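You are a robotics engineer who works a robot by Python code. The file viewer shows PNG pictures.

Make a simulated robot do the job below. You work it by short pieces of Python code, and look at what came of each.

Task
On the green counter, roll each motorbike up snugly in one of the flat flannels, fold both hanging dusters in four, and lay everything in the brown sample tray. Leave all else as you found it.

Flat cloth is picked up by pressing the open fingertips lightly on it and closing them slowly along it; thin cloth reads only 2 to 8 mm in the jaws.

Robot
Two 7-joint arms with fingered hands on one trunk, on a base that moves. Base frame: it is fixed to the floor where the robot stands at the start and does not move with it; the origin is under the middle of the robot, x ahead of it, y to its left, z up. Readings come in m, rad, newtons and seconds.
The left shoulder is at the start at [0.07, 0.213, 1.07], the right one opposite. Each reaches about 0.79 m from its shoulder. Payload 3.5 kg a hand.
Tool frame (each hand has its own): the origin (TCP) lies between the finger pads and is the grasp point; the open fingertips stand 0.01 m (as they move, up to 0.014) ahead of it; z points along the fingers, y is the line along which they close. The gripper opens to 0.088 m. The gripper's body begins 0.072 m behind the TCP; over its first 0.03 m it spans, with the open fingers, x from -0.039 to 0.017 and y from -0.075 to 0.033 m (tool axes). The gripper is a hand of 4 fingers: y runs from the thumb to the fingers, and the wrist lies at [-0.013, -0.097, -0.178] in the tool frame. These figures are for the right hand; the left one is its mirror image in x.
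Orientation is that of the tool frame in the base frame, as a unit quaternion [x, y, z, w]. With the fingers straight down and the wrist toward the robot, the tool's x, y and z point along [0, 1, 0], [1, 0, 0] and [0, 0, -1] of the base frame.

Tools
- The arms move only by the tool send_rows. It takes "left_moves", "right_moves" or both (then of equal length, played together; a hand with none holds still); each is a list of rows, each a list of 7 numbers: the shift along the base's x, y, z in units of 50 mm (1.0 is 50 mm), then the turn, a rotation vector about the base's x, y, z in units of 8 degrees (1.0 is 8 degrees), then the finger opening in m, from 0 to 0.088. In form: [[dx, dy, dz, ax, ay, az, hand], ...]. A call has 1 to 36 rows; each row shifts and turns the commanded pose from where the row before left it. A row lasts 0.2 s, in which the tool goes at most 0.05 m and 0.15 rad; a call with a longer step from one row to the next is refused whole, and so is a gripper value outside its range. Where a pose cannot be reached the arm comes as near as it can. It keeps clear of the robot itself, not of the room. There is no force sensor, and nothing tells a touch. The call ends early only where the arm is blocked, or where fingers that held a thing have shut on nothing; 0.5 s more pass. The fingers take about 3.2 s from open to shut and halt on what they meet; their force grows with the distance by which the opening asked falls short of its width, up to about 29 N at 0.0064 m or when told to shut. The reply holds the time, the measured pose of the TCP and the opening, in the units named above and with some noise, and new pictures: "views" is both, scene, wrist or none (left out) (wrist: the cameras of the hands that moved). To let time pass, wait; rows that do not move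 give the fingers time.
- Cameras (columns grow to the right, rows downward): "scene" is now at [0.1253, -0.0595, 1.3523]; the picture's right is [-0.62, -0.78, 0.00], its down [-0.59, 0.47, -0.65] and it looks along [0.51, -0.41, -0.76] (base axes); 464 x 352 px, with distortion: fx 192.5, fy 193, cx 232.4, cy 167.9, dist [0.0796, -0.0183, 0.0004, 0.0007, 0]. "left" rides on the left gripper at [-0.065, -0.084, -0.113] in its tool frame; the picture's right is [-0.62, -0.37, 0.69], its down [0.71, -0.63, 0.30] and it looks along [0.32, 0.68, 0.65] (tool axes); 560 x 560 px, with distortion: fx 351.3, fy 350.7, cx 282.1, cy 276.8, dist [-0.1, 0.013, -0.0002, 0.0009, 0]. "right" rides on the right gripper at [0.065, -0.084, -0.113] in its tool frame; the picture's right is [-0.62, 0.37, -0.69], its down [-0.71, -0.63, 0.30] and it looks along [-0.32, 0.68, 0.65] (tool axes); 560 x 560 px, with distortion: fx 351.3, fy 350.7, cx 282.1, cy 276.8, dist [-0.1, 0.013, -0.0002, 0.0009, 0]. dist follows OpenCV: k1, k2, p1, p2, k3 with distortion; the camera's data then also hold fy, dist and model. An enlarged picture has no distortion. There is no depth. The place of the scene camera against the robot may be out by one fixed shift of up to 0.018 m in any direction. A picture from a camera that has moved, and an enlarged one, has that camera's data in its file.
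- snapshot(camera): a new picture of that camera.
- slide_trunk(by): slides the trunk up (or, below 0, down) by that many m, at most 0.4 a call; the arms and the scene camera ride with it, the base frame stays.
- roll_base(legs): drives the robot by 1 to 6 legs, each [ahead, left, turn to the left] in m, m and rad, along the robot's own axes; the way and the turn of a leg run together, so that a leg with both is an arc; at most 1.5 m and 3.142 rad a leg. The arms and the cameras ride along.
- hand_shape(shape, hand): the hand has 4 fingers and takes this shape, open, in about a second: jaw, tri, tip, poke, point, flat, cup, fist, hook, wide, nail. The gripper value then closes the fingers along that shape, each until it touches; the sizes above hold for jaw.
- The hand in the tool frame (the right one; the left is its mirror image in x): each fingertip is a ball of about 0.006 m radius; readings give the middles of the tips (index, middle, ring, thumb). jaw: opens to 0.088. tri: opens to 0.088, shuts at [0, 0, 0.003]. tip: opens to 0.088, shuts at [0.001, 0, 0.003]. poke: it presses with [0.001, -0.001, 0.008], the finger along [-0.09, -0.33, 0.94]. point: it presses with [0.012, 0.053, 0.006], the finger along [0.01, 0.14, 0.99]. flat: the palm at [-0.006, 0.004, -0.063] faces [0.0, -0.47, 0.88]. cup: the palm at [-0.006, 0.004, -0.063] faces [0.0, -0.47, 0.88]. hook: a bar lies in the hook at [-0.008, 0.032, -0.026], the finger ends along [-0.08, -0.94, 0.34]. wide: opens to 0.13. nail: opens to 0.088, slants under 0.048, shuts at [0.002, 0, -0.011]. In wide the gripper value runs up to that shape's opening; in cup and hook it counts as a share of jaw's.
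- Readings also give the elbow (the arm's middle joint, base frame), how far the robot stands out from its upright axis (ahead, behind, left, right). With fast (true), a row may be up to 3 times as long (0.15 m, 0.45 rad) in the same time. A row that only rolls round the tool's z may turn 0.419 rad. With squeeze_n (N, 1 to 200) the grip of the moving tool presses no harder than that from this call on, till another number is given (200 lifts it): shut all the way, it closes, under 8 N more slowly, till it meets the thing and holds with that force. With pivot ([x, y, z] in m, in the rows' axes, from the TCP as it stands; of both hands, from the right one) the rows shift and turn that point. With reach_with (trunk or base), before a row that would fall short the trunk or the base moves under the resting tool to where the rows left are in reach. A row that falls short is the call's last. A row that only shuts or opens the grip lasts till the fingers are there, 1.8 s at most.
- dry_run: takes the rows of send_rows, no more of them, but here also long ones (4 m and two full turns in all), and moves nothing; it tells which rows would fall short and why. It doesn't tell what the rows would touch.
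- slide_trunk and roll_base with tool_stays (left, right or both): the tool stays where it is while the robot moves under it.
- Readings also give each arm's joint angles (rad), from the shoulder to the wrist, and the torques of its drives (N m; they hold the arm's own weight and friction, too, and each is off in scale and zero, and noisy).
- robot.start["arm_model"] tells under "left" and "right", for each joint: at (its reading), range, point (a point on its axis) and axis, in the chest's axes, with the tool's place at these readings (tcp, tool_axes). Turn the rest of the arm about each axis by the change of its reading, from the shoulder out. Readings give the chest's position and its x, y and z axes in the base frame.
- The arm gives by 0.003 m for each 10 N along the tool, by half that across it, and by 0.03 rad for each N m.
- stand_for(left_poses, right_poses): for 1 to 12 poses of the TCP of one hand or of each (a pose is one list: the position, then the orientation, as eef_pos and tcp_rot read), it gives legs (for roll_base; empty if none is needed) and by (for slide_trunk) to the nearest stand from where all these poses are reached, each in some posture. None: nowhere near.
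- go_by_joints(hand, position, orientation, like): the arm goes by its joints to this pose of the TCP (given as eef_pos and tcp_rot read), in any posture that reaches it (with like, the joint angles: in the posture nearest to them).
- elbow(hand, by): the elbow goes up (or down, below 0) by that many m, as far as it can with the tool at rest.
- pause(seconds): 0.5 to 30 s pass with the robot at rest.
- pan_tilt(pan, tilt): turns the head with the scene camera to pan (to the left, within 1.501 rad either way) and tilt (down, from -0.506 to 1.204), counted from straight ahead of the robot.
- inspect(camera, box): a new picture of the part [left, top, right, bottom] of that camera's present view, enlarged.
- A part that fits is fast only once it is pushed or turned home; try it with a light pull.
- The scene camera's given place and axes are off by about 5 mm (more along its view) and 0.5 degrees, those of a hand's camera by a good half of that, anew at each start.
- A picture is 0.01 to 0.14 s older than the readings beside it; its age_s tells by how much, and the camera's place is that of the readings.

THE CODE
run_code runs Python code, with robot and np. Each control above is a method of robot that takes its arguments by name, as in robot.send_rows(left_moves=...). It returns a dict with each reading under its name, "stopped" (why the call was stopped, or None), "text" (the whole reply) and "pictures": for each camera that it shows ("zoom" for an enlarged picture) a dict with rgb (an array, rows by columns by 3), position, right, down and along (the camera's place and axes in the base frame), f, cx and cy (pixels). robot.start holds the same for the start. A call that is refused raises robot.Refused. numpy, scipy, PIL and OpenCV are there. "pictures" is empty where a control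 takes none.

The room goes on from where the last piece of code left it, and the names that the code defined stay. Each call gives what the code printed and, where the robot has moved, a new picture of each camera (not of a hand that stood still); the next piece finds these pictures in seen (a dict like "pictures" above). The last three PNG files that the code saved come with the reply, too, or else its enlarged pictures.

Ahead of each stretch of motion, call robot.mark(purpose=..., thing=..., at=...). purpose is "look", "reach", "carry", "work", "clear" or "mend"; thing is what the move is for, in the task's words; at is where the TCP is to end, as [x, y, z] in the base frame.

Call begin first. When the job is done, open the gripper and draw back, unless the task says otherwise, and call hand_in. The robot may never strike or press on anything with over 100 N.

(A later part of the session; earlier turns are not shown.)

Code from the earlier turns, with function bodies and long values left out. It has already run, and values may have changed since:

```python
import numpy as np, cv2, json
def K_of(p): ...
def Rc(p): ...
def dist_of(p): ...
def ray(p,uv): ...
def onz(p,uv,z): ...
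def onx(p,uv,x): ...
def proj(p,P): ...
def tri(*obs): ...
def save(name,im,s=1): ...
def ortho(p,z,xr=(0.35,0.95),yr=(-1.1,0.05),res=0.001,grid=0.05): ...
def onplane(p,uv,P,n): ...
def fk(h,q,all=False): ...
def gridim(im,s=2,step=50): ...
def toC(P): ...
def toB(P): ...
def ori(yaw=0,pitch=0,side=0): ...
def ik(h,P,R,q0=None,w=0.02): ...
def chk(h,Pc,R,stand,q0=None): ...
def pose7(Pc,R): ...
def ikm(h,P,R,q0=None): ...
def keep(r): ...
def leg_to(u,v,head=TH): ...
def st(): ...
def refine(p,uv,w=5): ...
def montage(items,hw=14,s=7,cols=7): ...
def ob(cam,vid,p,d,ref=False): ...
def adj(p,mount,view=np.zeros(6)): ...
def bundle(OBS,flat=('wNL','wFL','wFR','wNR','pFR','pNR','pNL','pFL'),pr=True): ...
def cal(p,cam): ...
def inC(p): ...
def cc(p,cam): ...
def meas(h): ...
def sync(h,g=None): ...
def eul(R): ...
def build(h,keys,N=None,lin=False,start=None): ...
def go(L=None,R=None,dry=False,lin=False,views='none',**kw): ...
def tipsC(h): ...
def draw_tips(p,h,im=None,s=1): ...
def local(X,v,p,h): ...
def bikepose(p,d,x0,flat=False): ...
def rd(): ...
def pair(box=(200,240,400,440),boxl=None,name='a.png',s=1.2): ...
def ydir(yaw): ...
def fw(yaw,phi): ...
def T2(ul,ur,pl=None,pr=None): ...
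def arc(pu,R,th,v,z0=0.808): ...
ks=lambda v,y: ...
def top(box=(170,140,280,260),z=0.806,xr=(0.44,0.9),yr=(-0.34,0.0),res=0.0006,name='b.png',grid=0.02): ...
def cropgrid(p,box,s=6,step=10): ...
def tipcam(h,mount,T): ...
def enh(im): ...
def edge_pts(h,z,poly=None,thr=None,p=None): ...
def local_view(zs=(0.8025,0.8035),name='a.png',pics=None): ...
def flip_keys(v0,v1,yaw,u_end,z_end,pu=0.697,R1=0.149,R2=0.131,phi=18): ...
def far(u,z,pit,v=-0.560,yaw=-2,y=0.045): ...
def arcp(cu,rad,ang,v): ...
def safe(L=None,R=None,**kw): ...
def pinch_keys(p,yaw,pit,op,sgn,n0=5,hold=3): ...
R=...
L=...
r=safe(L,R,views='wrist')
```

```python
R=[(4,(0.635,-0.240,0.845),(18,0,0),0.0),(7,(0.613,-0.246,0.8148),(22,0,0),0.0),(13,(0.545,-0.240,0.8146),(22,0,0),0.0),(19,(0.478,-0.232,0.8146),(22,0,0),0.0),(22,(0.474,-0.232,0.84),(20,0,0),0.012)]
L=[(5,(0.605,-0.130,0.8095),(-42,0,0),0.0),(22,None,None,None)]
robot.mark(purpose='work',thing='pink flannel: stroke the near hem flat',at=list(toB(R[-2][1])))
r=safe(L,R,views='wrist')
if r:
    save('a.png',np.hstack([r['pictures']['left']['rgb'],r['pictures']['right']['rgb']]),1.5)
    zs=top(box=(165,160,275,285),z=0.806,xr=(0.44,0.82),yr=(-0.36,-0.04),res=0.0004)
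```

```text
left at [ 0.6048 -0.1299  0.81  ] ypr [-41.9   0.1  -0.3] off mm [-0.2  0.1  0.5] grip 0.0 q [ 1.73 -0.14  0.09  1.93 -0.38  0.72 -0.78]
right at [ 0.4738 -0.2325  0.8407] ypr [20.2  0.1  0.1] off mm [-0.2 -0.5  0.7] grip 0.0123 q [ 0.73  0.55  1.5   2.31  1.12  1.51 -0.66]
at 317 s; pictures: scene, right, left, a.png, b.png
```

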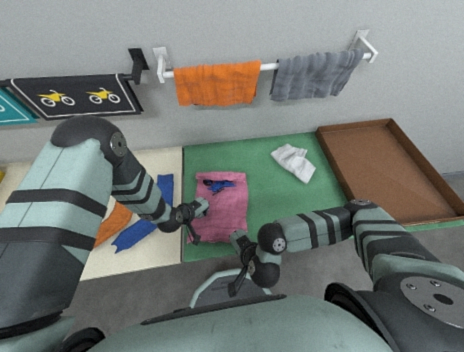

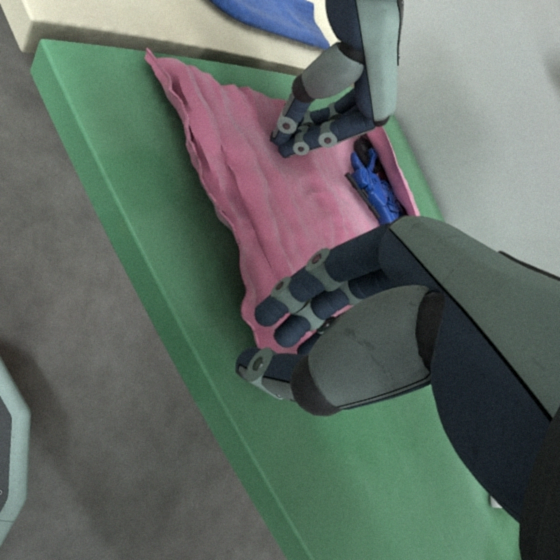

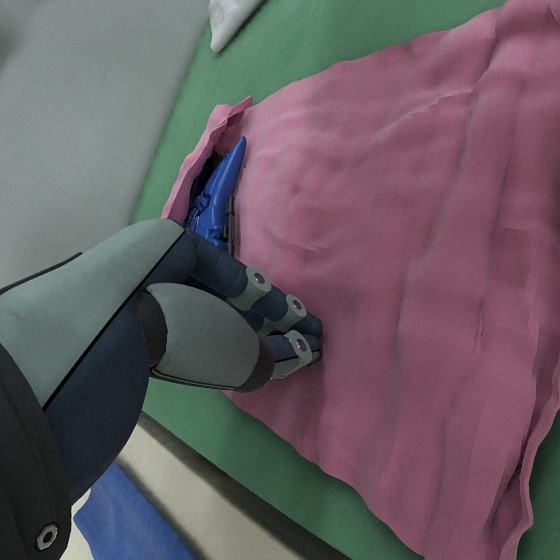

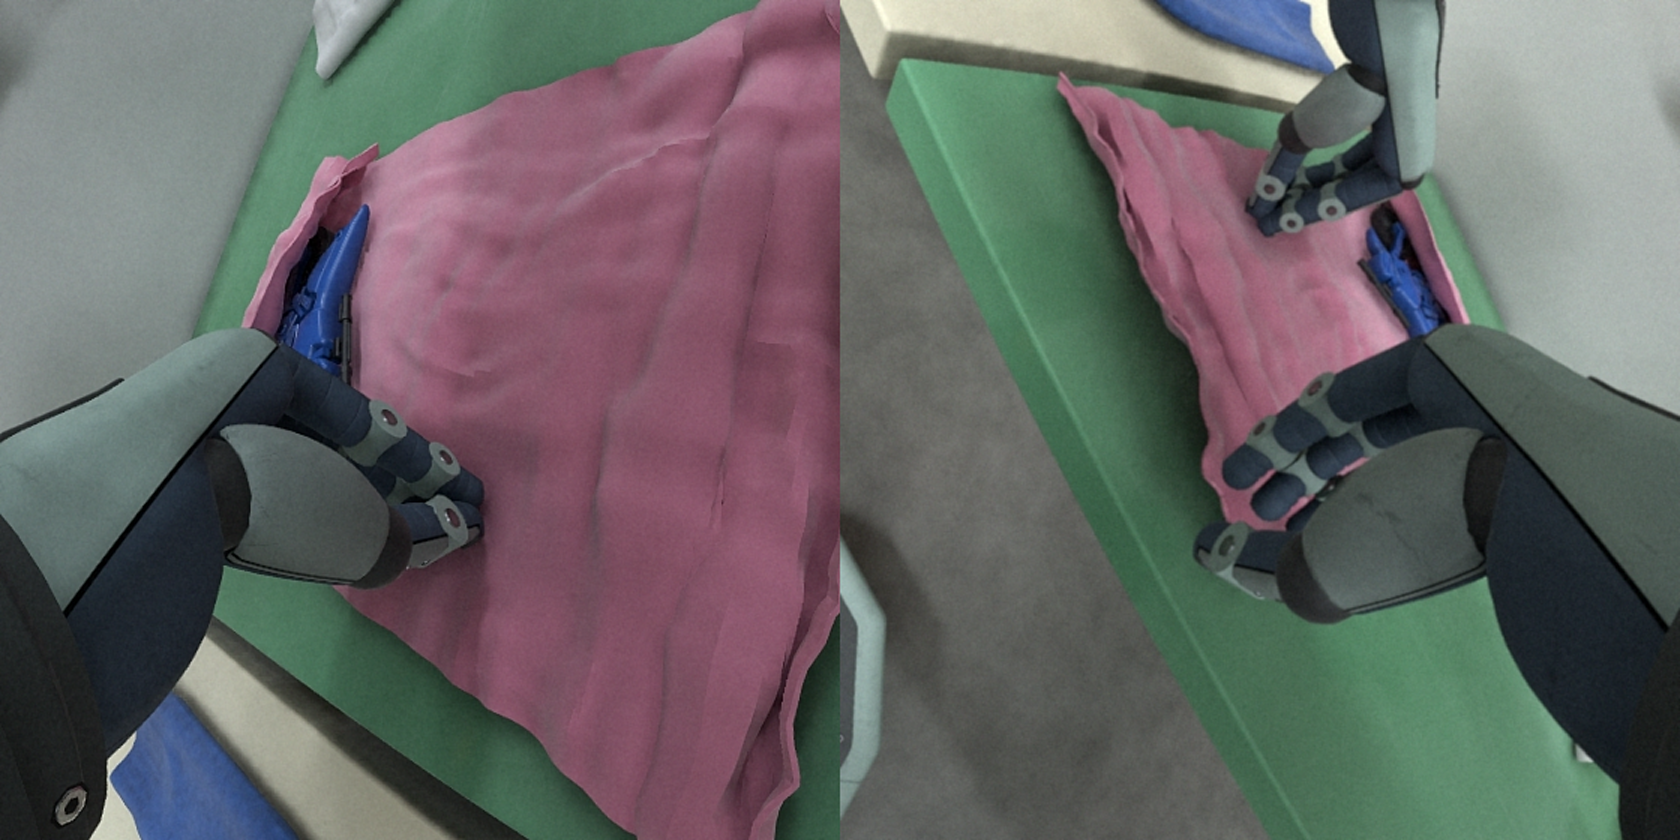

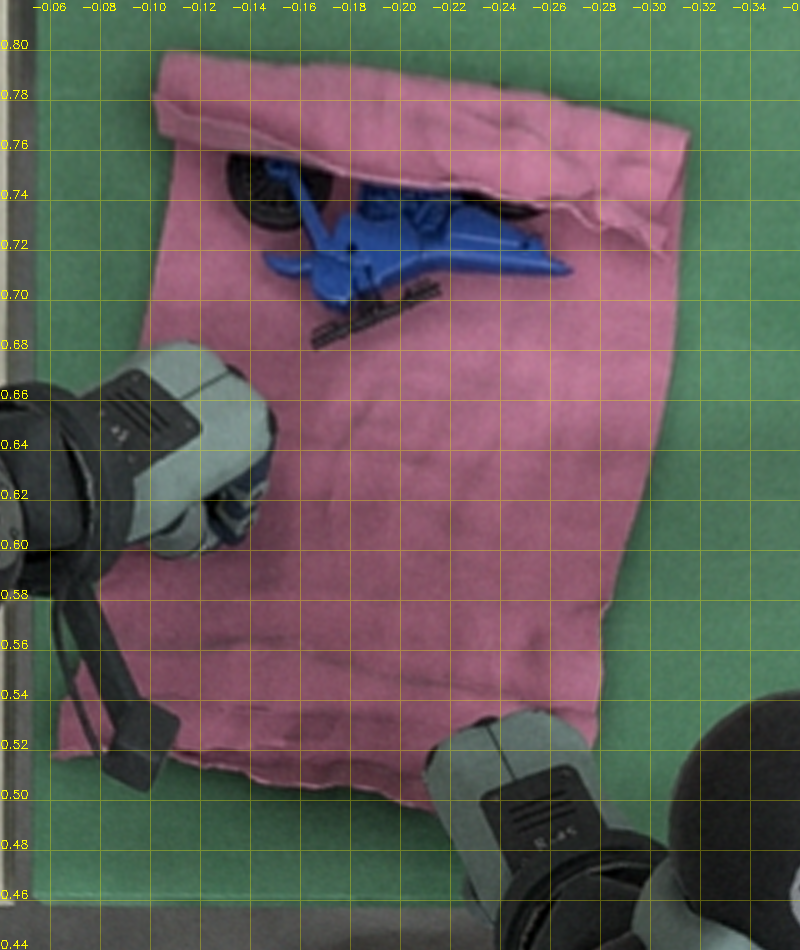

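```python
L=[(2,(0.600,-0.128,0.828),(-41,0,0),0.011),(8,(0.526,-0.094,0.846),(-26,0.3,0),0.031)]
R=[(8,(0.500,-0.243,0.846),(12,-0.5,0),0.031)]
robot.mark(purpose='reach',thing='pink flannel: near end',at=list(toB(L[-1][1])))
r=safe(L,R,views='wrist')
if r:
    save('b.png',np.hstack([r['pictures']['left']['rgb'],r['pictures']['right']['rgb']]),1.5)
    local_view(zs=(0.812,0.812))
```

```text
left at [ 0.5254 -0.0945  0.8468] ypr [-26.3   0.3  -0.2] off mm [-0.6 -0.5  0.8] grip 0.0324 q [ 1.75 -0.06  0.18  2.32 -0.23  1.16 -0.61]
right at [ 0.4999 -0.2436  0.8473] ypr [12.1 -0.6  0. ] off mm [-0.1 -0.6  1.3] grip 0.0306 q [ 0.52  0.63  1.77  2.3   0.93  1.52 -0.97]
at 319 s; pictures: scene, right, left, b.png, a.png
```

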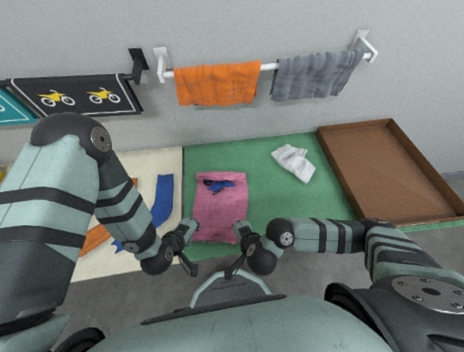

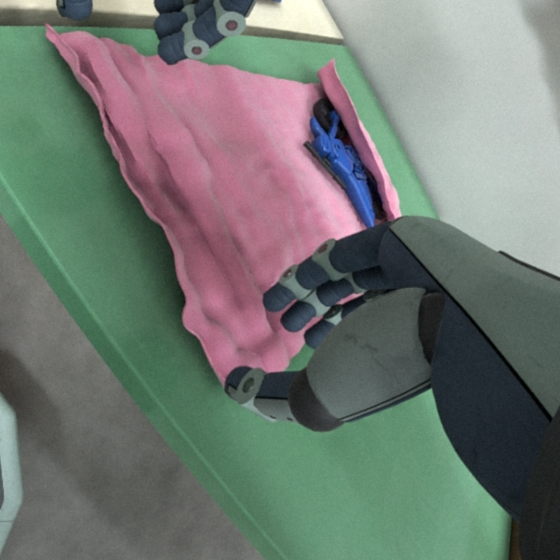

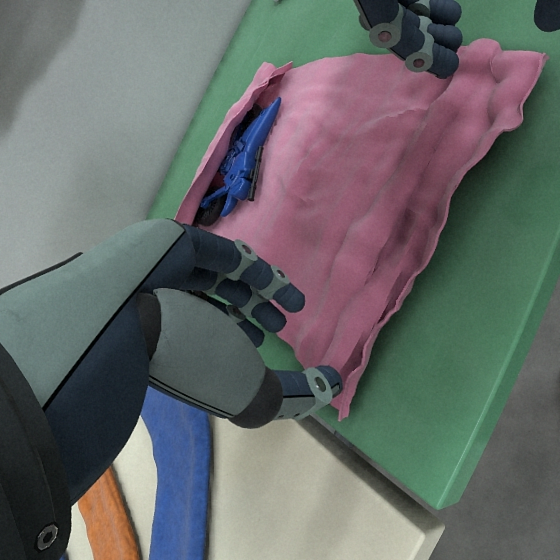

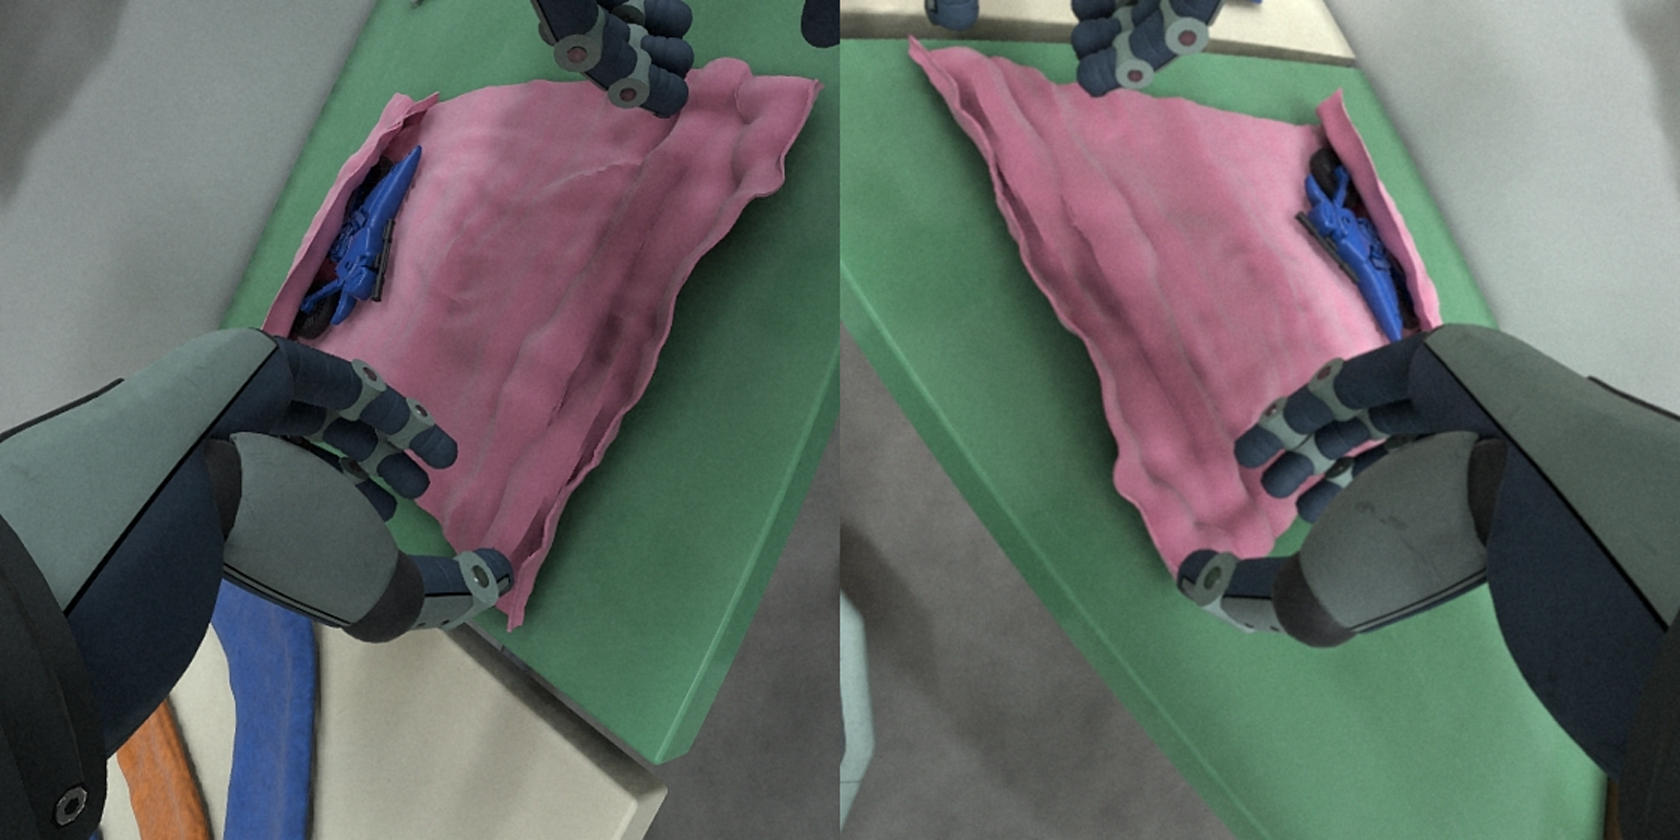

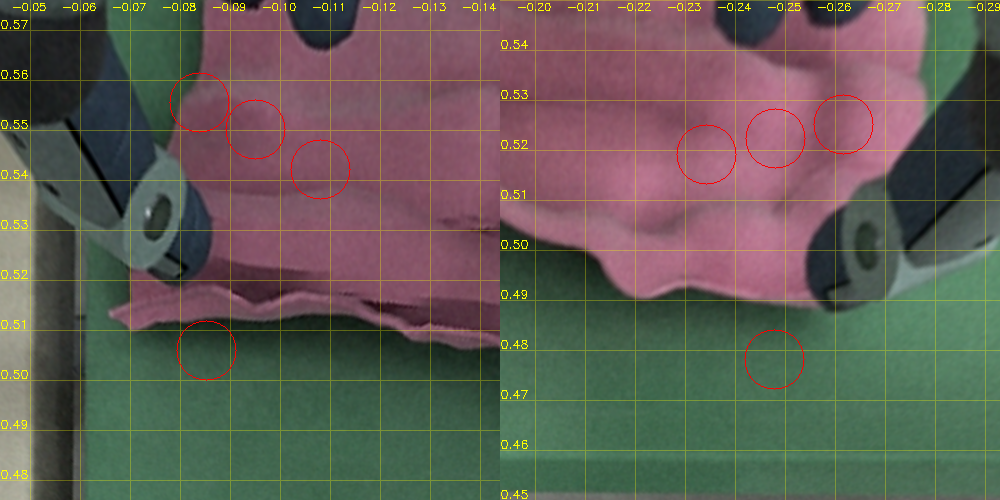

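```python
pl=np.array([0.519,-0.099,0.807]);pr=np.array([0.5015,-0.2415,0.8095])
robot.mark(purpose='reach',thing='pink flannel: near end',at=list(toB(pr)))
r=safe(pinch_keys(pl,-25,0.8,0.032,+1),pinch_keys(pr,12,1.2,0.031,+1),views='wrist',lin=True)
if r:
    rd();pair(box=(200,250,380,430),s=1.4)
```

```text
left at [ 0.531  -0.1054  0.8105] ypr [-25.1   0.9  -0.1] off mm [-1.1 -0.3  3.5] grip 0.0 q [ 1.62 -0.03  0.23  2.18 -0.13  1.16 -0.58]
right at [ 0.5152 -0.2383  0.8116] ypr [12.1  1.2 -0.2] off mm [0.  0.3 2.1] grip 0.0 q [ 1.01  0.42  1.19  2.13  1.06  1.42 -0.31]
  left tq [8.9, -0.21, 0.12, 1.76, 0.1, 0.13, -0.02] tips [[-5.3, -0.1, 3.3], [10.0, 0.3, 4.2], [23.3, -2.2, 0.2], [-0.1, -10.6, 3.5]]
  right tq [8.01, 0.37, 2.66, 2.15, -0.04, 0.18, -0.01] tips [[8.9, -1.2, 2.0], [-10.2, 0.6, 4.3], [-23.3, -2.2, 0.2], [-0.3, -7.4, 2.7]]
at 323 s; pictures: scene, right, left, a.png
```

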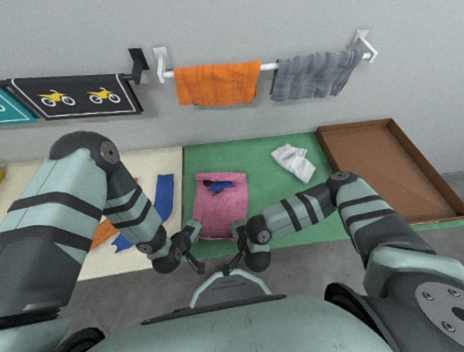

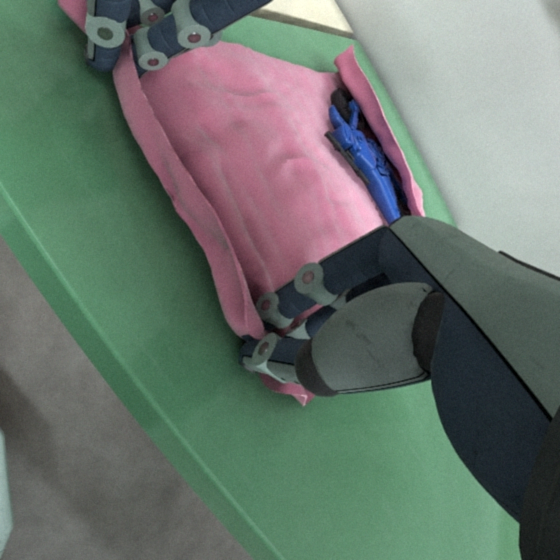

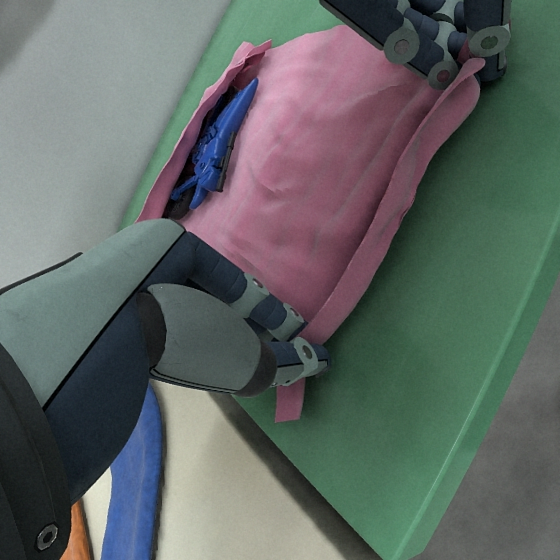

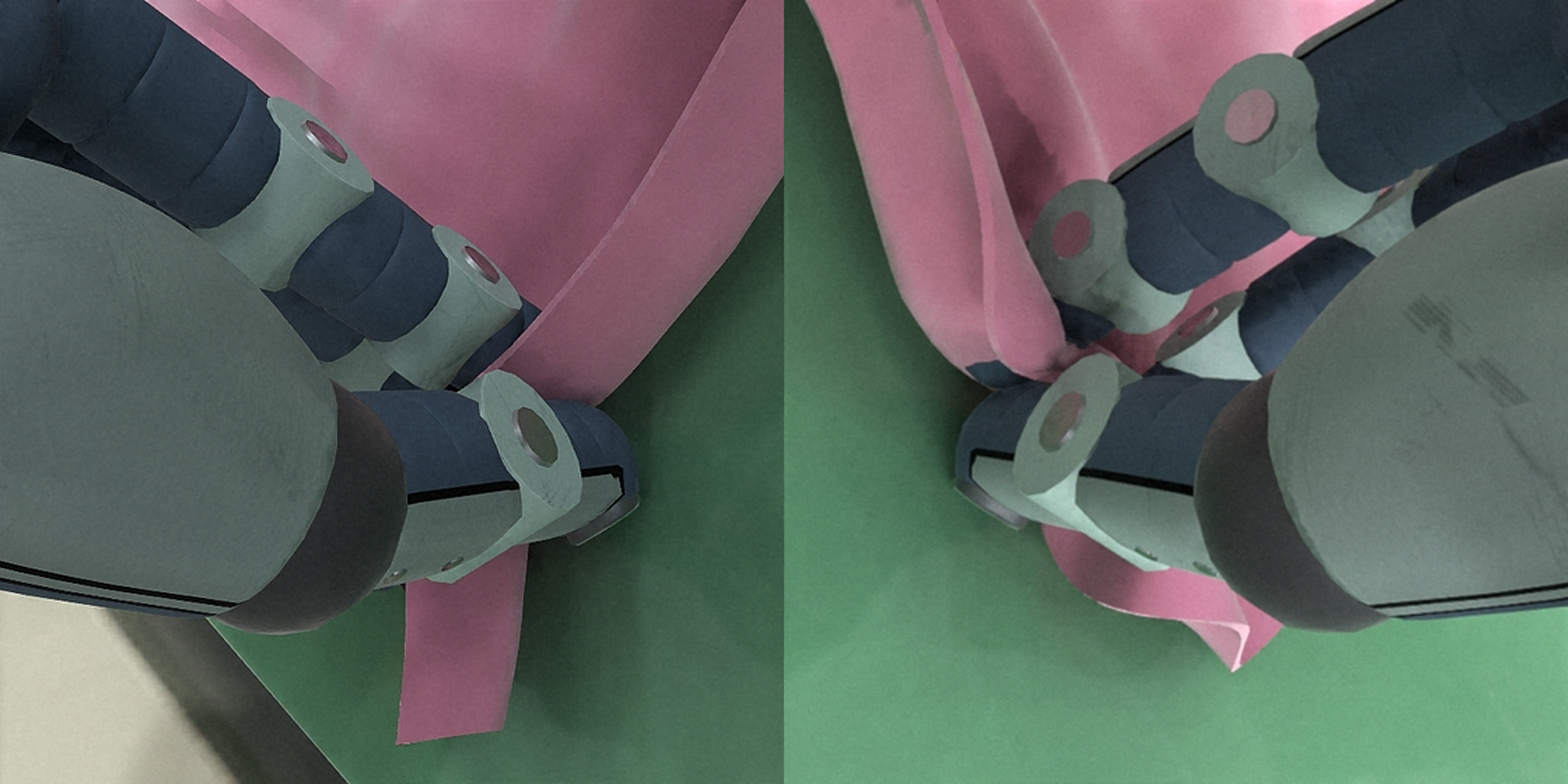

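```python
dv=np.array([0.988,-0.156,0])
def wp(H,rad,ang,z0,dvv=0): return tuple(np.array([H[0],H[1]+dvv,z0])+rad*(np.cos(np.radians(ang))*dv+np.sin(np.radians(ang))*np.array([0,0,1])))
HL,HR=(0.684,-0.129),(0.665,-0.2615)
L=[(3,wp(HL,0.150,166,0.81),(-24,2,0),None),(8,wp(HL,0.148,130,0.81,0.001),fw(-23,2),None),(13,wp(HL,0.146,92,0.812,0.003),fw(-22,8),None),(18,wp(HL,0.132,52,0.824,0.005),fw(-21,16),None),(22,wp(HL,0.136,24,0.824,0.006),fw(-20,14),None),(26,wp(HL,0.146,4,0.824,0.007),fw(-20,8),None)]
R=[(3,wp(HR,0.149,166,0.811),(12,2,0),None),(8,wp(HR,0.147,130,0.811,-0.002),fw(12,2),None),(13,wp(HR,0.145,92,0.813,-0.004),fw(12,8),None),(18,wp(HR,0.132,52,0.825,-0.005),fw(12,16),None),(22,wp(HR,0.137,24,0.825,-0.005),fw(12,14),None),(26,wp(HR,0.153,4,0.825,-0.004),fw(13,8),None)]
print(np.round(L[-1][1],3),np.round(R[-1][1],3))
robot.mark(purpose='work',thing='pink flannel round the blue motorbike',at=list(toB(R[-1][1])))
r=safe(L,R,views='wrist')
if r:
    rd();save('a.png',np.hstack([r['pictures']['left']['rgb'],r['pictures']['right']['rgb']]),1.5)
    zs=top(box=(170,135,270,225),z=0.815,xr=(0.60,0.88),yr=(-0.35,-0.07),res=0.0004)
```

```text
[ 0.828 -0.145  0.834] [ 0.816 -0.289  0.836]
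NOT MOVED: ['right hand would fall short: row 12, 13, 14, 15, 16, 17, 18, 19, 21, 24 (row 12: joint 3, 7 at its end (1 is at the shoulder); short by 0.01 m and 0.017 rad; another posture of the arm reaches the last pose; with reach_with the robot looks for a place from which the rows are in reach)', 'left fingertips at the last pose, as now bent (base frame): [[0.809, -0.225, 0.831], [0.812, -0.217, 0.83], [0.818, -0.201, 0.833], [0.8, -0.219, 0.832]]']
at 323 s; pictures: scene
```

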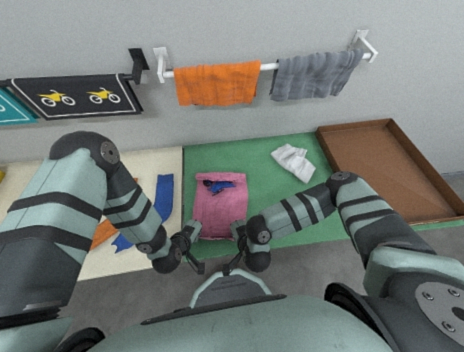

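```python
def test(L=None,R=None,lin=False):
    N=max(k[-1][0] for k in (L,R) if k);a={}
    for h,k in (('left',L),('right',R)):
        if k: a[h+'_moves'],_=build(h,k,N,lin)
    t=robot.dry_run(**a)['text'];return ' | '.join(x for x in t.split('\n') if 'fingertips' not in x)[:260]
st()
for yaw in (4,12,22):
  for ph in ((2,2,8,16,14,8),(8,14,20,20,14,8),(0,-6,-6,0,4,4)):
    Rv=[(n,p,fw(yaw if n<26 else 13,f),None) for (n,p,_,_),f in zip(R,ph)]
    print(yaw,ph,test(L,Rv))
```

```text
left C [ 0.531  -0.1054  0.8105] yaw/side/pitch [-25.1  -0.1   0.9] grip 0.0 q [ 1.62 -0.03  0.23  2.18 -0.13  1.16 -0.58] elb [0.58 0.01 1.24]
right C [ 0.5152 -0.2383  0.8116] yaw/side/pitch [12.1 -0.2  1.2] grip 0.0 q [ 1.01  0.42  1.19  2.13  1.06  1.42 -0.31] elb [ 0.52 -0.49  1.1 ]
t 322.6 chest [ 0.2144 -0.1846  1.2561] base [0.1933, -0.2026, -0.094] out [0.43, 0.26, 0.27, 0.38]
4 (2, 2, 8, 16, 14, 8) right hand would fall short: row 15, 16, 17, 18, 19, 21, 23, 24, 25 (row 15: joint 3, 7 at its end (1 is at the shoulder); short by 0.011 m and 0.017 rad; another posture of the arm reaches the last pose; with reach_with the robot looks for a place from which 
4 (8, 14, 20, 20, 14, 8) right hand would fall short: row 13, 14, 15, 16, 17, 18, 20, 23, 24, 25 (row 13: joint 3, 6, 7 at its end (1 is at the shoulder); short by 0.01 m and 0.017 rad; another posture of the arm reaches the last pose; with reach_with the robot looks for a place from 
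4 (0, -6, -6, 0, 4, 4) right hand would fall short: row 17, 18, 19, 20, 21, 23, 24, 25 (row 17: joint 3, 7 at its end (1 is at the shoulder); short by 0.008 m and 0.017 rad; another posture of the arm reaches the last pose; with reach_with the robot looks for a place from which the 
12 (2, 2, 8, 16, 14, 8) right hand would fall short: row 12, 13, 14, 15, 16, 17, 18, 19, 21, 24 (row 12: joint 3, 7 at its end (1 is at the shoulder); short by 0.01 m and 0.017 rad; another posture of the arm reaches the last pose; with reach_with the robot looks for a place from whi
12 (8, 14, 20, 20, 14, 8) every row is in reach
12 (0, -6, -6, 0, 4, 4) right hand would fall short: row 15, 16, 17, 18, 19, 20, 21, 23, 25 (row 15: joint 3, 7 at its end (1 is at the shoulder); short by 0.02 m and 0.017 rad; another posture of the arm reaches the last pose; with reach_with the robot looks for a place from which t
22 (2, 2, 8, 16, 14, 8) every row is in reach
22 (8, 14, 20, 20, 14, 8) every row is in reach
22 (0, -6, -6, 0, 4, 4) every row is in reach
at 323 s; pictures: scene
```

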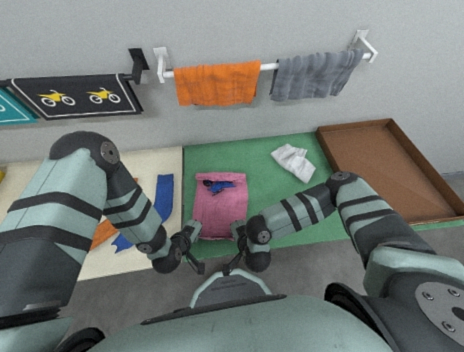

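```python
robot.mark(purpose='work',thing='pink flannel round the blue motorbike',at=list(toB(R[-1][1])))
keep(robot.elbow(hand='right',by=0.11));st()
r=safe(L,R,views='wrist')
if r:
    rd();save('a.png',np.hstack([r['pictures']['left']['rgb'],r['pictures']['right']['rgb']]),1.5)
    zs=top(box=(170,135,270,225),z=0.815,xr=(0.60,0.88),yr=(-0.35,-0.07),res=0.0004)
```

```text
left C [ 0.5313 -0.1054  0.8106] yaw/side/pitch [-25.   -0.2   1.1] grip 0.0 q [ 1.62 -0.04  0.22  2.17 -0.15  1.16 -0.58] elb [0.58 0.01 1.24]
right C [ 0.5148 -0.2381  0.8116] yaw/side/pitch [12.1 -0.1  1.3] grip 0.0 q [ 1.07  0.48  1.04  2.16  0.51  1.42 -0.76] elb [ 0.52 -0.51  1.11]
t 323.9 chest [ 0.2147 -0.185   1.257 ] base [0.1933, -0.2025, -0.094] out [0.43, 0.26, 0.27, 0.4]
NOT MOVED: ['right hand would fall short: row 12, 13, 14, 15, 16, 17, 18, 19, 21, 24 (row 12: joint 3, 7 at its end (1 is at the shoulder); short by 0.01 m and 0.017 rad; another posture of the arm reaches the last pose; with reach_with the robot looks for a place from which the rows are in reach)', 'left fingertips at the last pose, as now bent (base frame): [[0.809, -0.225, 0.831], [0.812, -0.217, 0.83], [0.818, -0.201, 0.833], [0.8, -0.219, 0.832]]']
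at 324 s; pictures: scene
```

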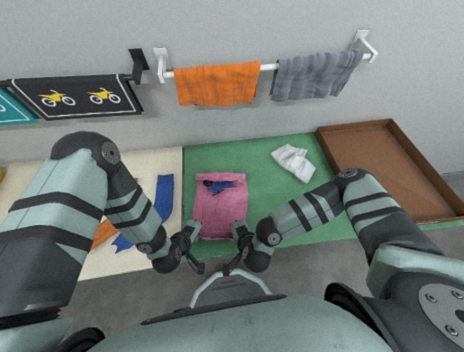

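```python
for yaw in (16,20,24,28):
  for ph in ((2,2,8,16,14,8),(8,14,18,18,14,8)):
    Rv=[(n,p,fw(yaw if n<22 else 14,f),None) for (n,p,_,_),f in zip(R,ph)]
    print(yaw,ph,test(L,Rv)[:90])
```

```text
16 (2, 2, 8, 16, 14, 8) right hand would fall short: row 11, 12, 13, 14, 15, 16, 17, 18, 20 (row 11: joint 3, 7 at
16 (8, 14, 18, 18, 14, 8) every row is in reach
20 (2, 2, 8, 16, 14, 8) every row is in reach
20 (8, 14, 18, 18, 14, 8) every row is in reach
24 (2, 2, 8, 16, 14, 8) every row is in reach
24 (8, 14, 18, 18, 14, 8) every row is in reach
28 (2, 2, 8, 16, 14, 8) every row is in reach
28 (8, 14, 18, 18, 14, 8) every row is in reach
at 324 s; pictures: scene
```

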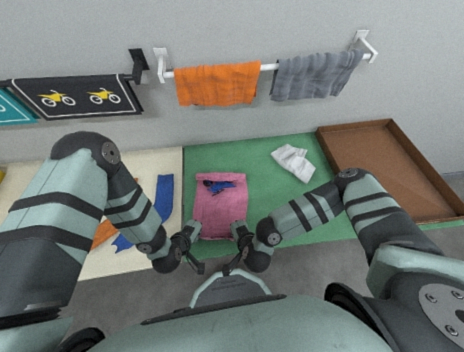

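```python
ph=(6,12,16,17,14,8)
R=[(n,p,fw({3:19,8:23,13:22,18:18}.get(n,14),f),None) for (n,p,_,_),f in zip(R,ph)]
L=[(n,p,fw({3:-24,8:-23,13:-22,18:-21}.get(n,-20),f),None) for (n,p,_,_),f in zip(L,ph)]
robot.mark(purpose='work',thing='pink flannel round the blue motorbike',at=list(toB(R[-1][1])))
r=safe(L,R,views='wrist')
if r:
    rd();save('a.png',np.hstack([r['pictures']['left']['rgb'],r['pictures']['right']['rgb']]),1.5)
    zs=top(box=(170,135,270,225),z=0.815,xr=(0.60,0.88),yr=(-0.35,-0.07),res=0.0004)
```

```text
left at [ 0.8275 -0.1481  0.8355] ypr [-20.1  -7.6  -3.5] off mm [-0.4 -3.3  1.3] grip 0.0 q [ 1.57 -0.09  0.42  0.95  0.19 -0.13 -0.43]
right at [ 0.8163 -0.287   0.8379] ypr [14.4 -7.8  2.2] off mm [0.5 2.3 2.2] grip 0.0 q [ 1.31  0.35  1.36  1.08  0.7   0.27 -1.16]
  left tq [16.06, 2.76, -0.81, -3.94, 1.06, 0.75, -0.21] tips [[-2.4, 1.4, 2.5], [7.5, -0.8, 3.7], [23.3, -2.2, 0.2], [-1.0, -9.0, 4.8]]
  right tq [15.67, 3.63, 3.08, -1.5, 0.27, 0.95, -0.26] tips [[9.3, 1.4, 3.3], [-10.2, 0.6, 4.3], [-23.3, -2.2, 0.2], [1.6, -6.3, 2.2]]
at 330 s; pictures: scene, right, left, a.png, b.png
```

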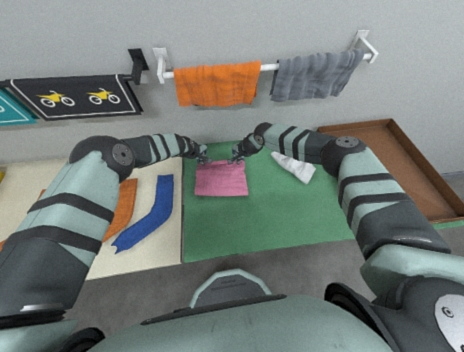

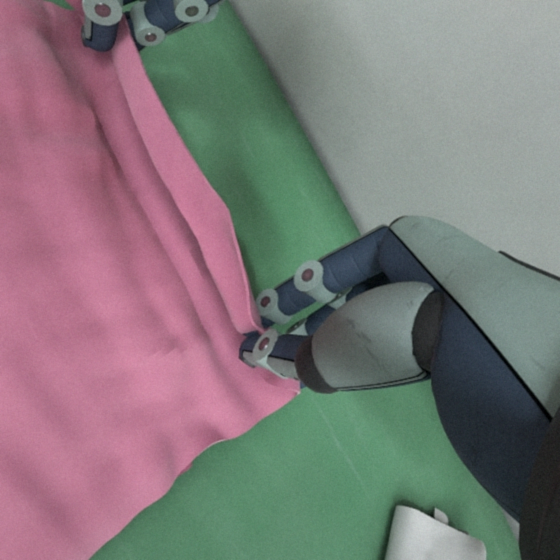

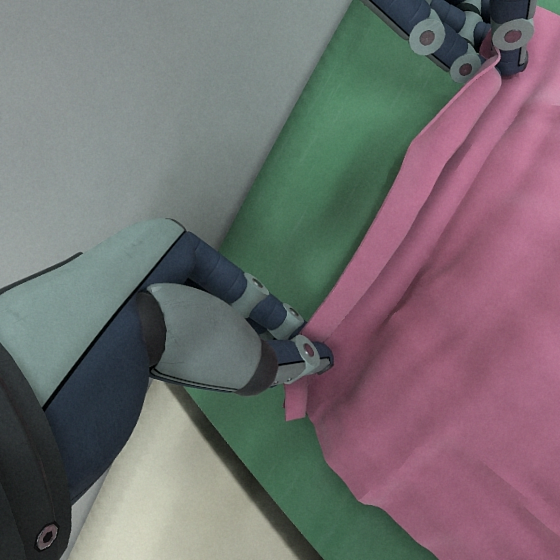

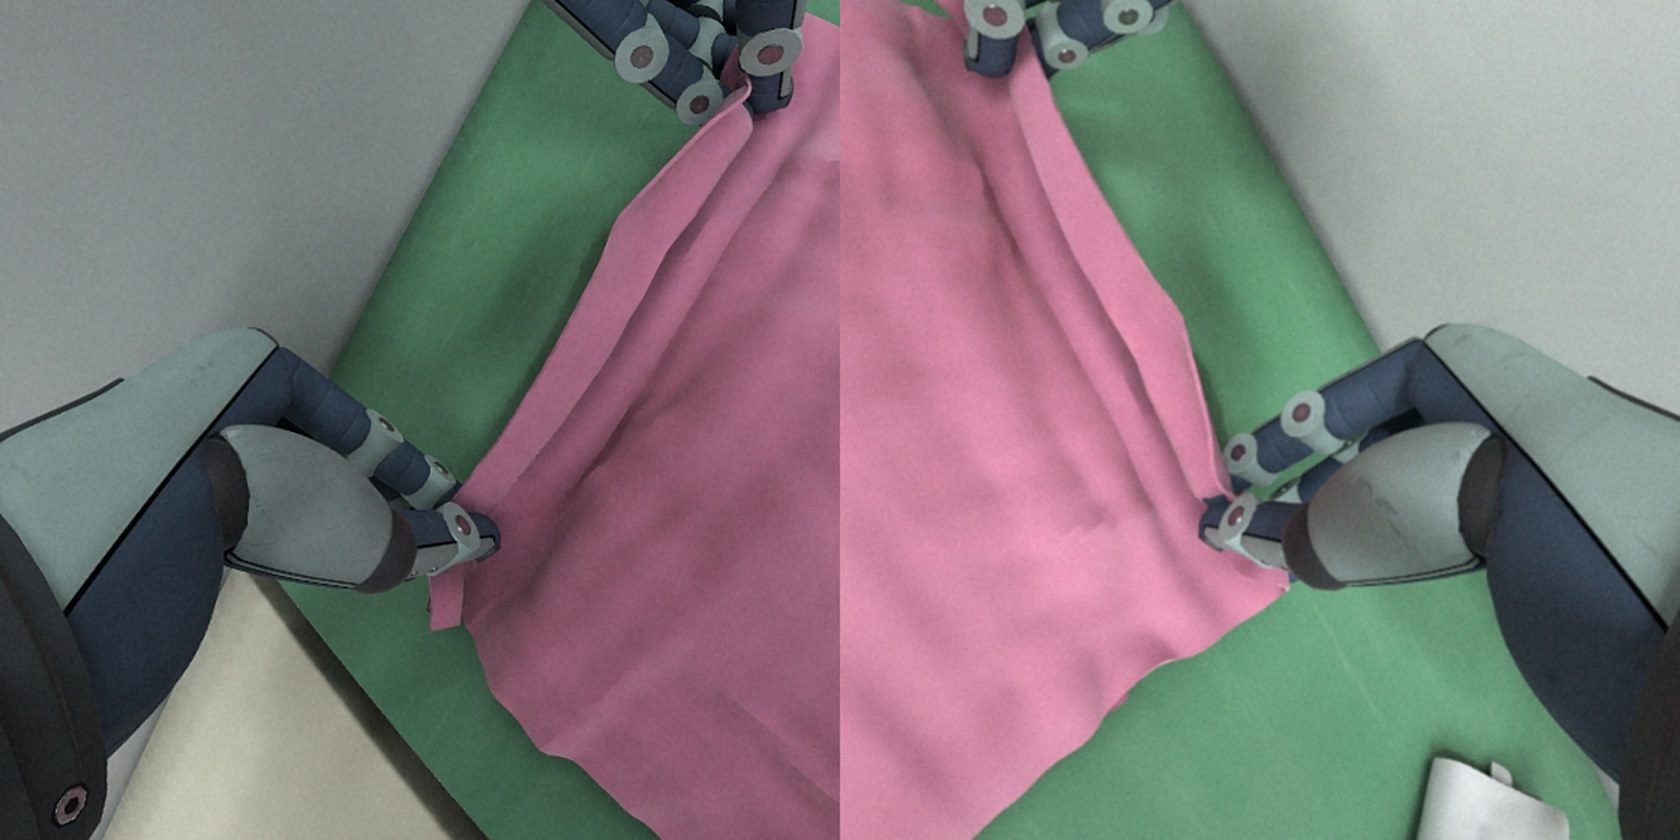

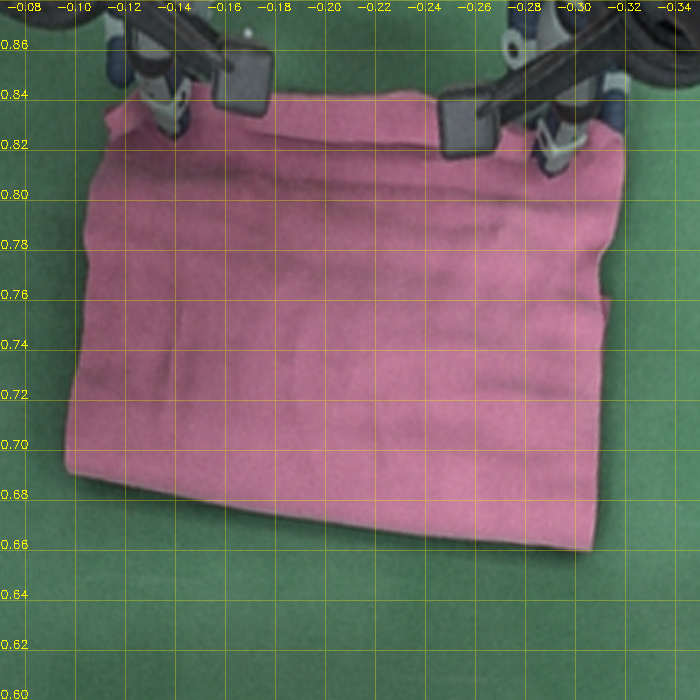

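```python
pl=np.array([0.828,-0.150,0.8175]);pr=np.array([0.832,-0.286,0.8195])
L=[(3,(0.833,-0.150,0.831),fw(-21,4),0.0),(7,tuple(pl),(-22,6,0),0.0),(12,tuple(pl+0.012*ydir(-22)),(-22,8,0),0.026)]
R=[(3,(0.838,-0.286,0.833),fw(15,4),0.0),(7,tuple(pr),(16,6,0),0.0),(12,tuple(pr+0.012*ydir(16)),(16,8,0),0.026)]
robot.mark(purpose='work',thing='pink flannel round the blue motorbike',at=list(toB(R[-1][1])))
r=safe(L,R,views='wrist')
if r:
    rd();save('a.png',np.hstack([r['pictures']['left']['rgb'],r['pictures']['right']['rgb']]),1.5)
    zs=top(box=(170,135,270,225),z=0.815,xr=(0.60,0.88),yr=(-0.35,-0.07),res=0.0004)
```

```text
left at [ 0.839  -0.154   0.8175] ypr [-21.9   8.   -0. ] off mm [-0.1  0.5  0. ] grip 0.0255 q [ 1.52 -0.07  0.38  1.05  0.04  0.27 -0.49]
right at [ 0.8434 -0.2831  0.8196] ypr [16.1  8.2 -0. ] off mm [-0.1 -0.4  0.1] grip 0.0255 q [ 1.21  0.41  1.28  1.14  0.27  0.42 -1.32]
  left tq [15.71, -0.55, 1.59, -2.22, -0.49, 0.58, 0.06] tips [[-4.6, 18.1, 4.5], [8.7, 19.1, 3.4], [22.5, 18.8, 1.1], [-0.1, -19.5, 3.8]]
  right tq [15.22, 0.48, 4.59, 0.45, -1.07, 0.12, 0.01] tips [[4.8, 19.4, 3.6], [-9.2, 18.2, 3.2], [-23.0, 18.0, -0.6], [0.6, -20.0, 2.1]]
at 333 s; pictures: scene, right, left, a.png, b.png
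```

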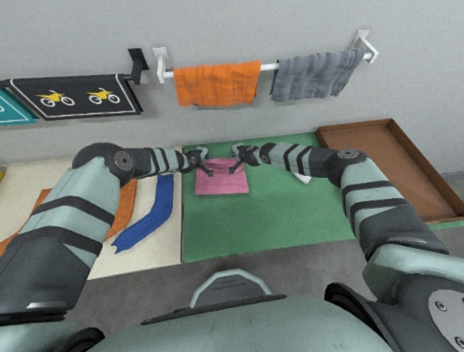

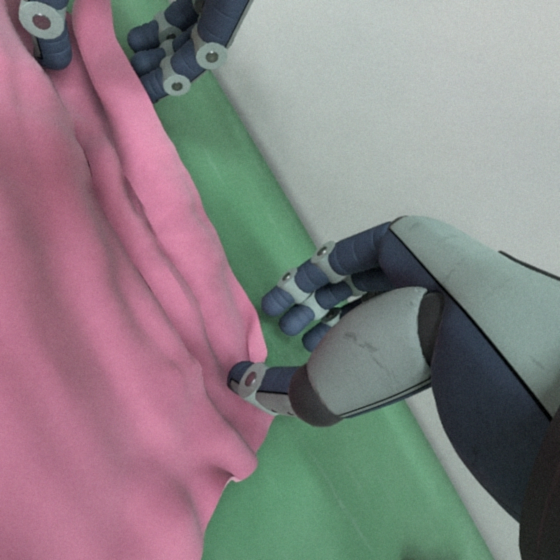

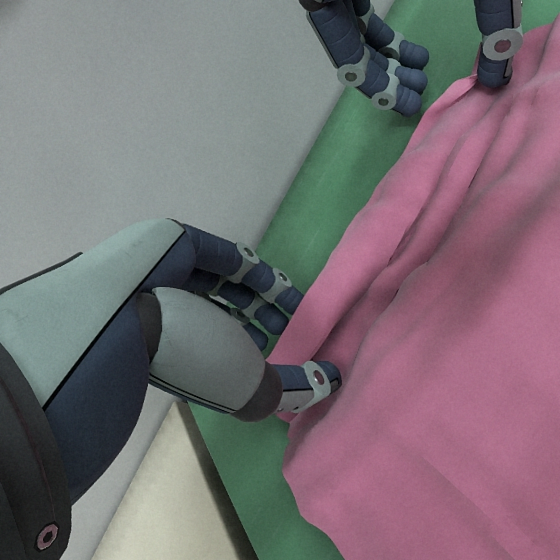

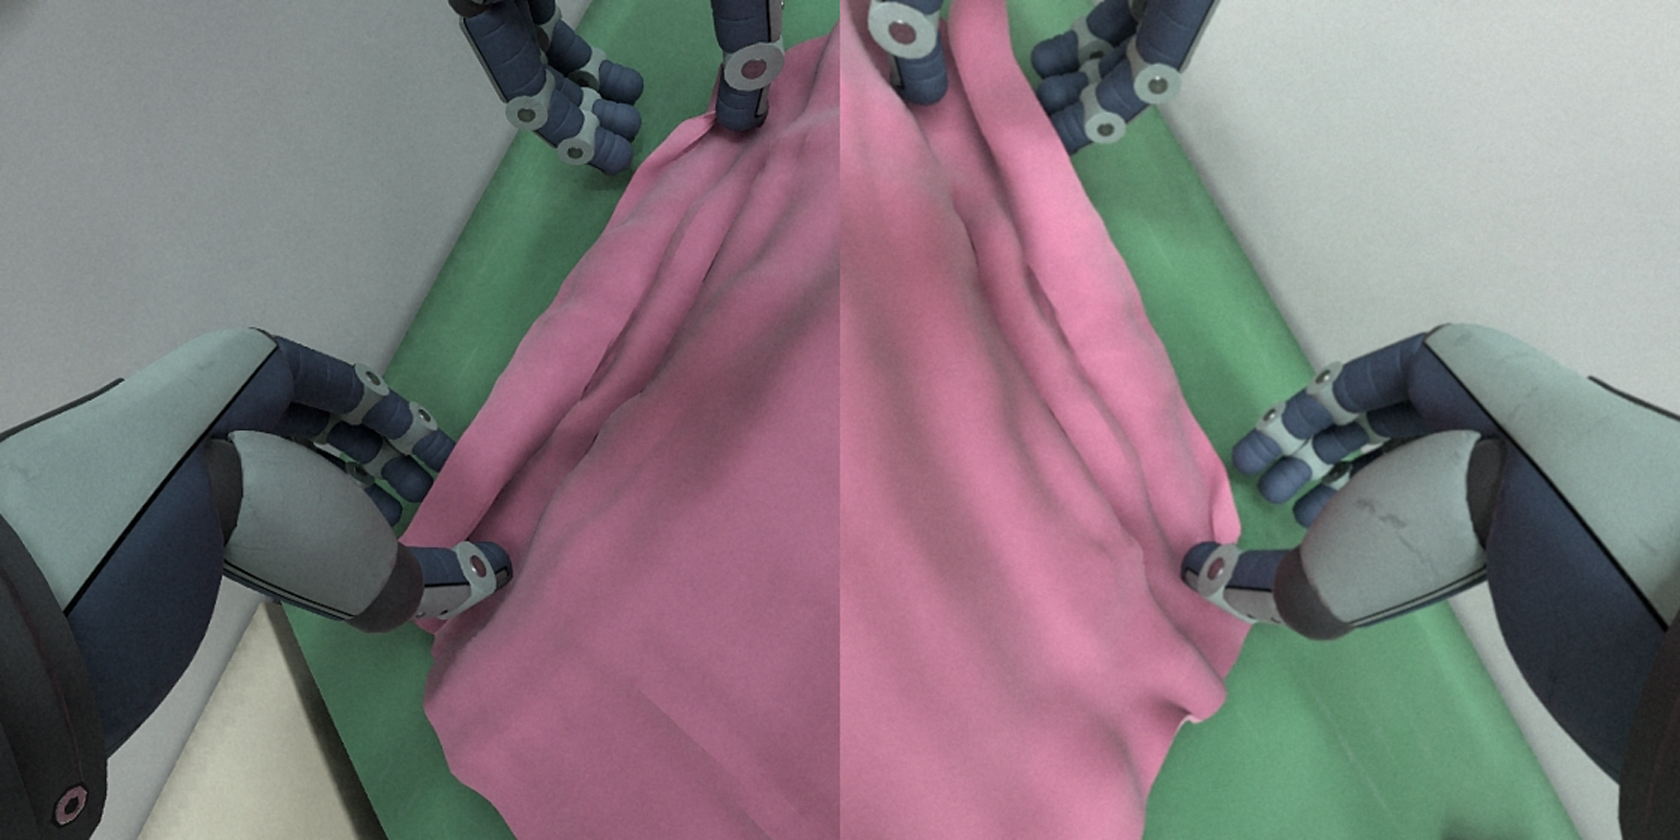

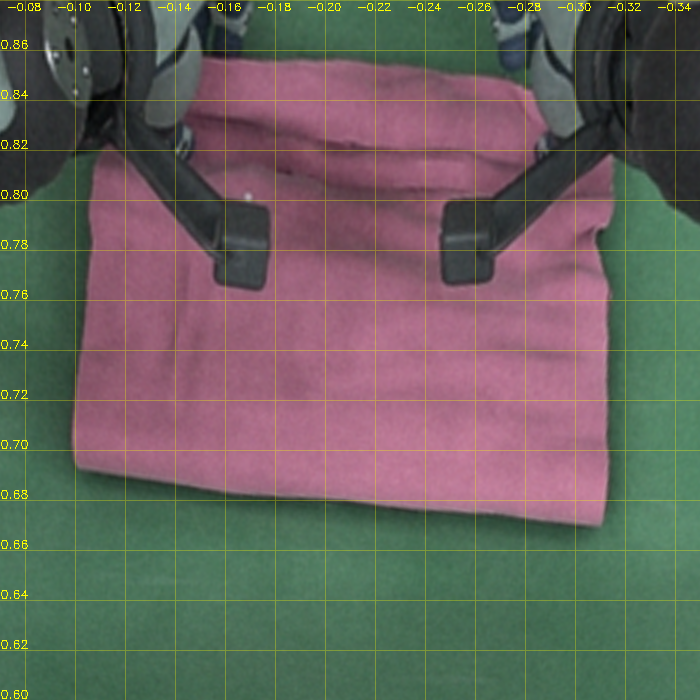

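```python
L=[(3,(0.838,-0.148,0.848),(-24,8,0),0.031),(7,(0.815,-0.085,0.872),(-38,6,0),0.036),(12,(0.80,-0.03,0.868),(-55,4,0),0.04)]
R=[(3,(0.842,-0.289,0.850),(18,8,0),0.031),(7,(0.805,-0.345,0.874),(36,6,0),0.036),(12,(0.775,-0.39,0.870),(52,4,0),0.04)]
robot.mark(purpose='look',thing='pink flannel roll: inner fold at both ends',at=list(toB(R[-1][1])))
r=safe(L,R,views='wrist')
if r:
    save('c.png',np.hstack([r['pictures']['left']['rgb'],r['pictures']['right']['rgb']]),1.3)
    zs=top(box=(170,135,270,225),z=0.815,xr=(0.60,0.88),yr=(-0.35,-0.07),res=0.0004)
    zl=robot.inspect(camera='left',box=[250,70,530,350])['pictures']['zoom'];zr=robot.inspect(camera='right',box=[30,70,310,350])['pictures']['zoom']
    save('a.png',np.hstack([zl['rgb'],zr['rgb']]),1.6)
```

```text
left at [ 0.7998 -0.0293  0.8683] ypr [-55.2   4.1  -0.3] off mm [-0.2  0.7  0.3] grip 0.0387 q [ 1.7   0.25  0.11  1.2  -0.54 -0.2  -1.02]
right at [ 0.7749 -0.3902  0.8701] ypr [52.2  4.2 -0.1] off mm [-0.1 -0.2  0.1] grip 0.0387 q [ 1.44  0.81  1.12  1.38  0.32 -0.21 -1.8 ]
at 336 s; pictures: scene, right, left, c.png, b.png, a.png
```

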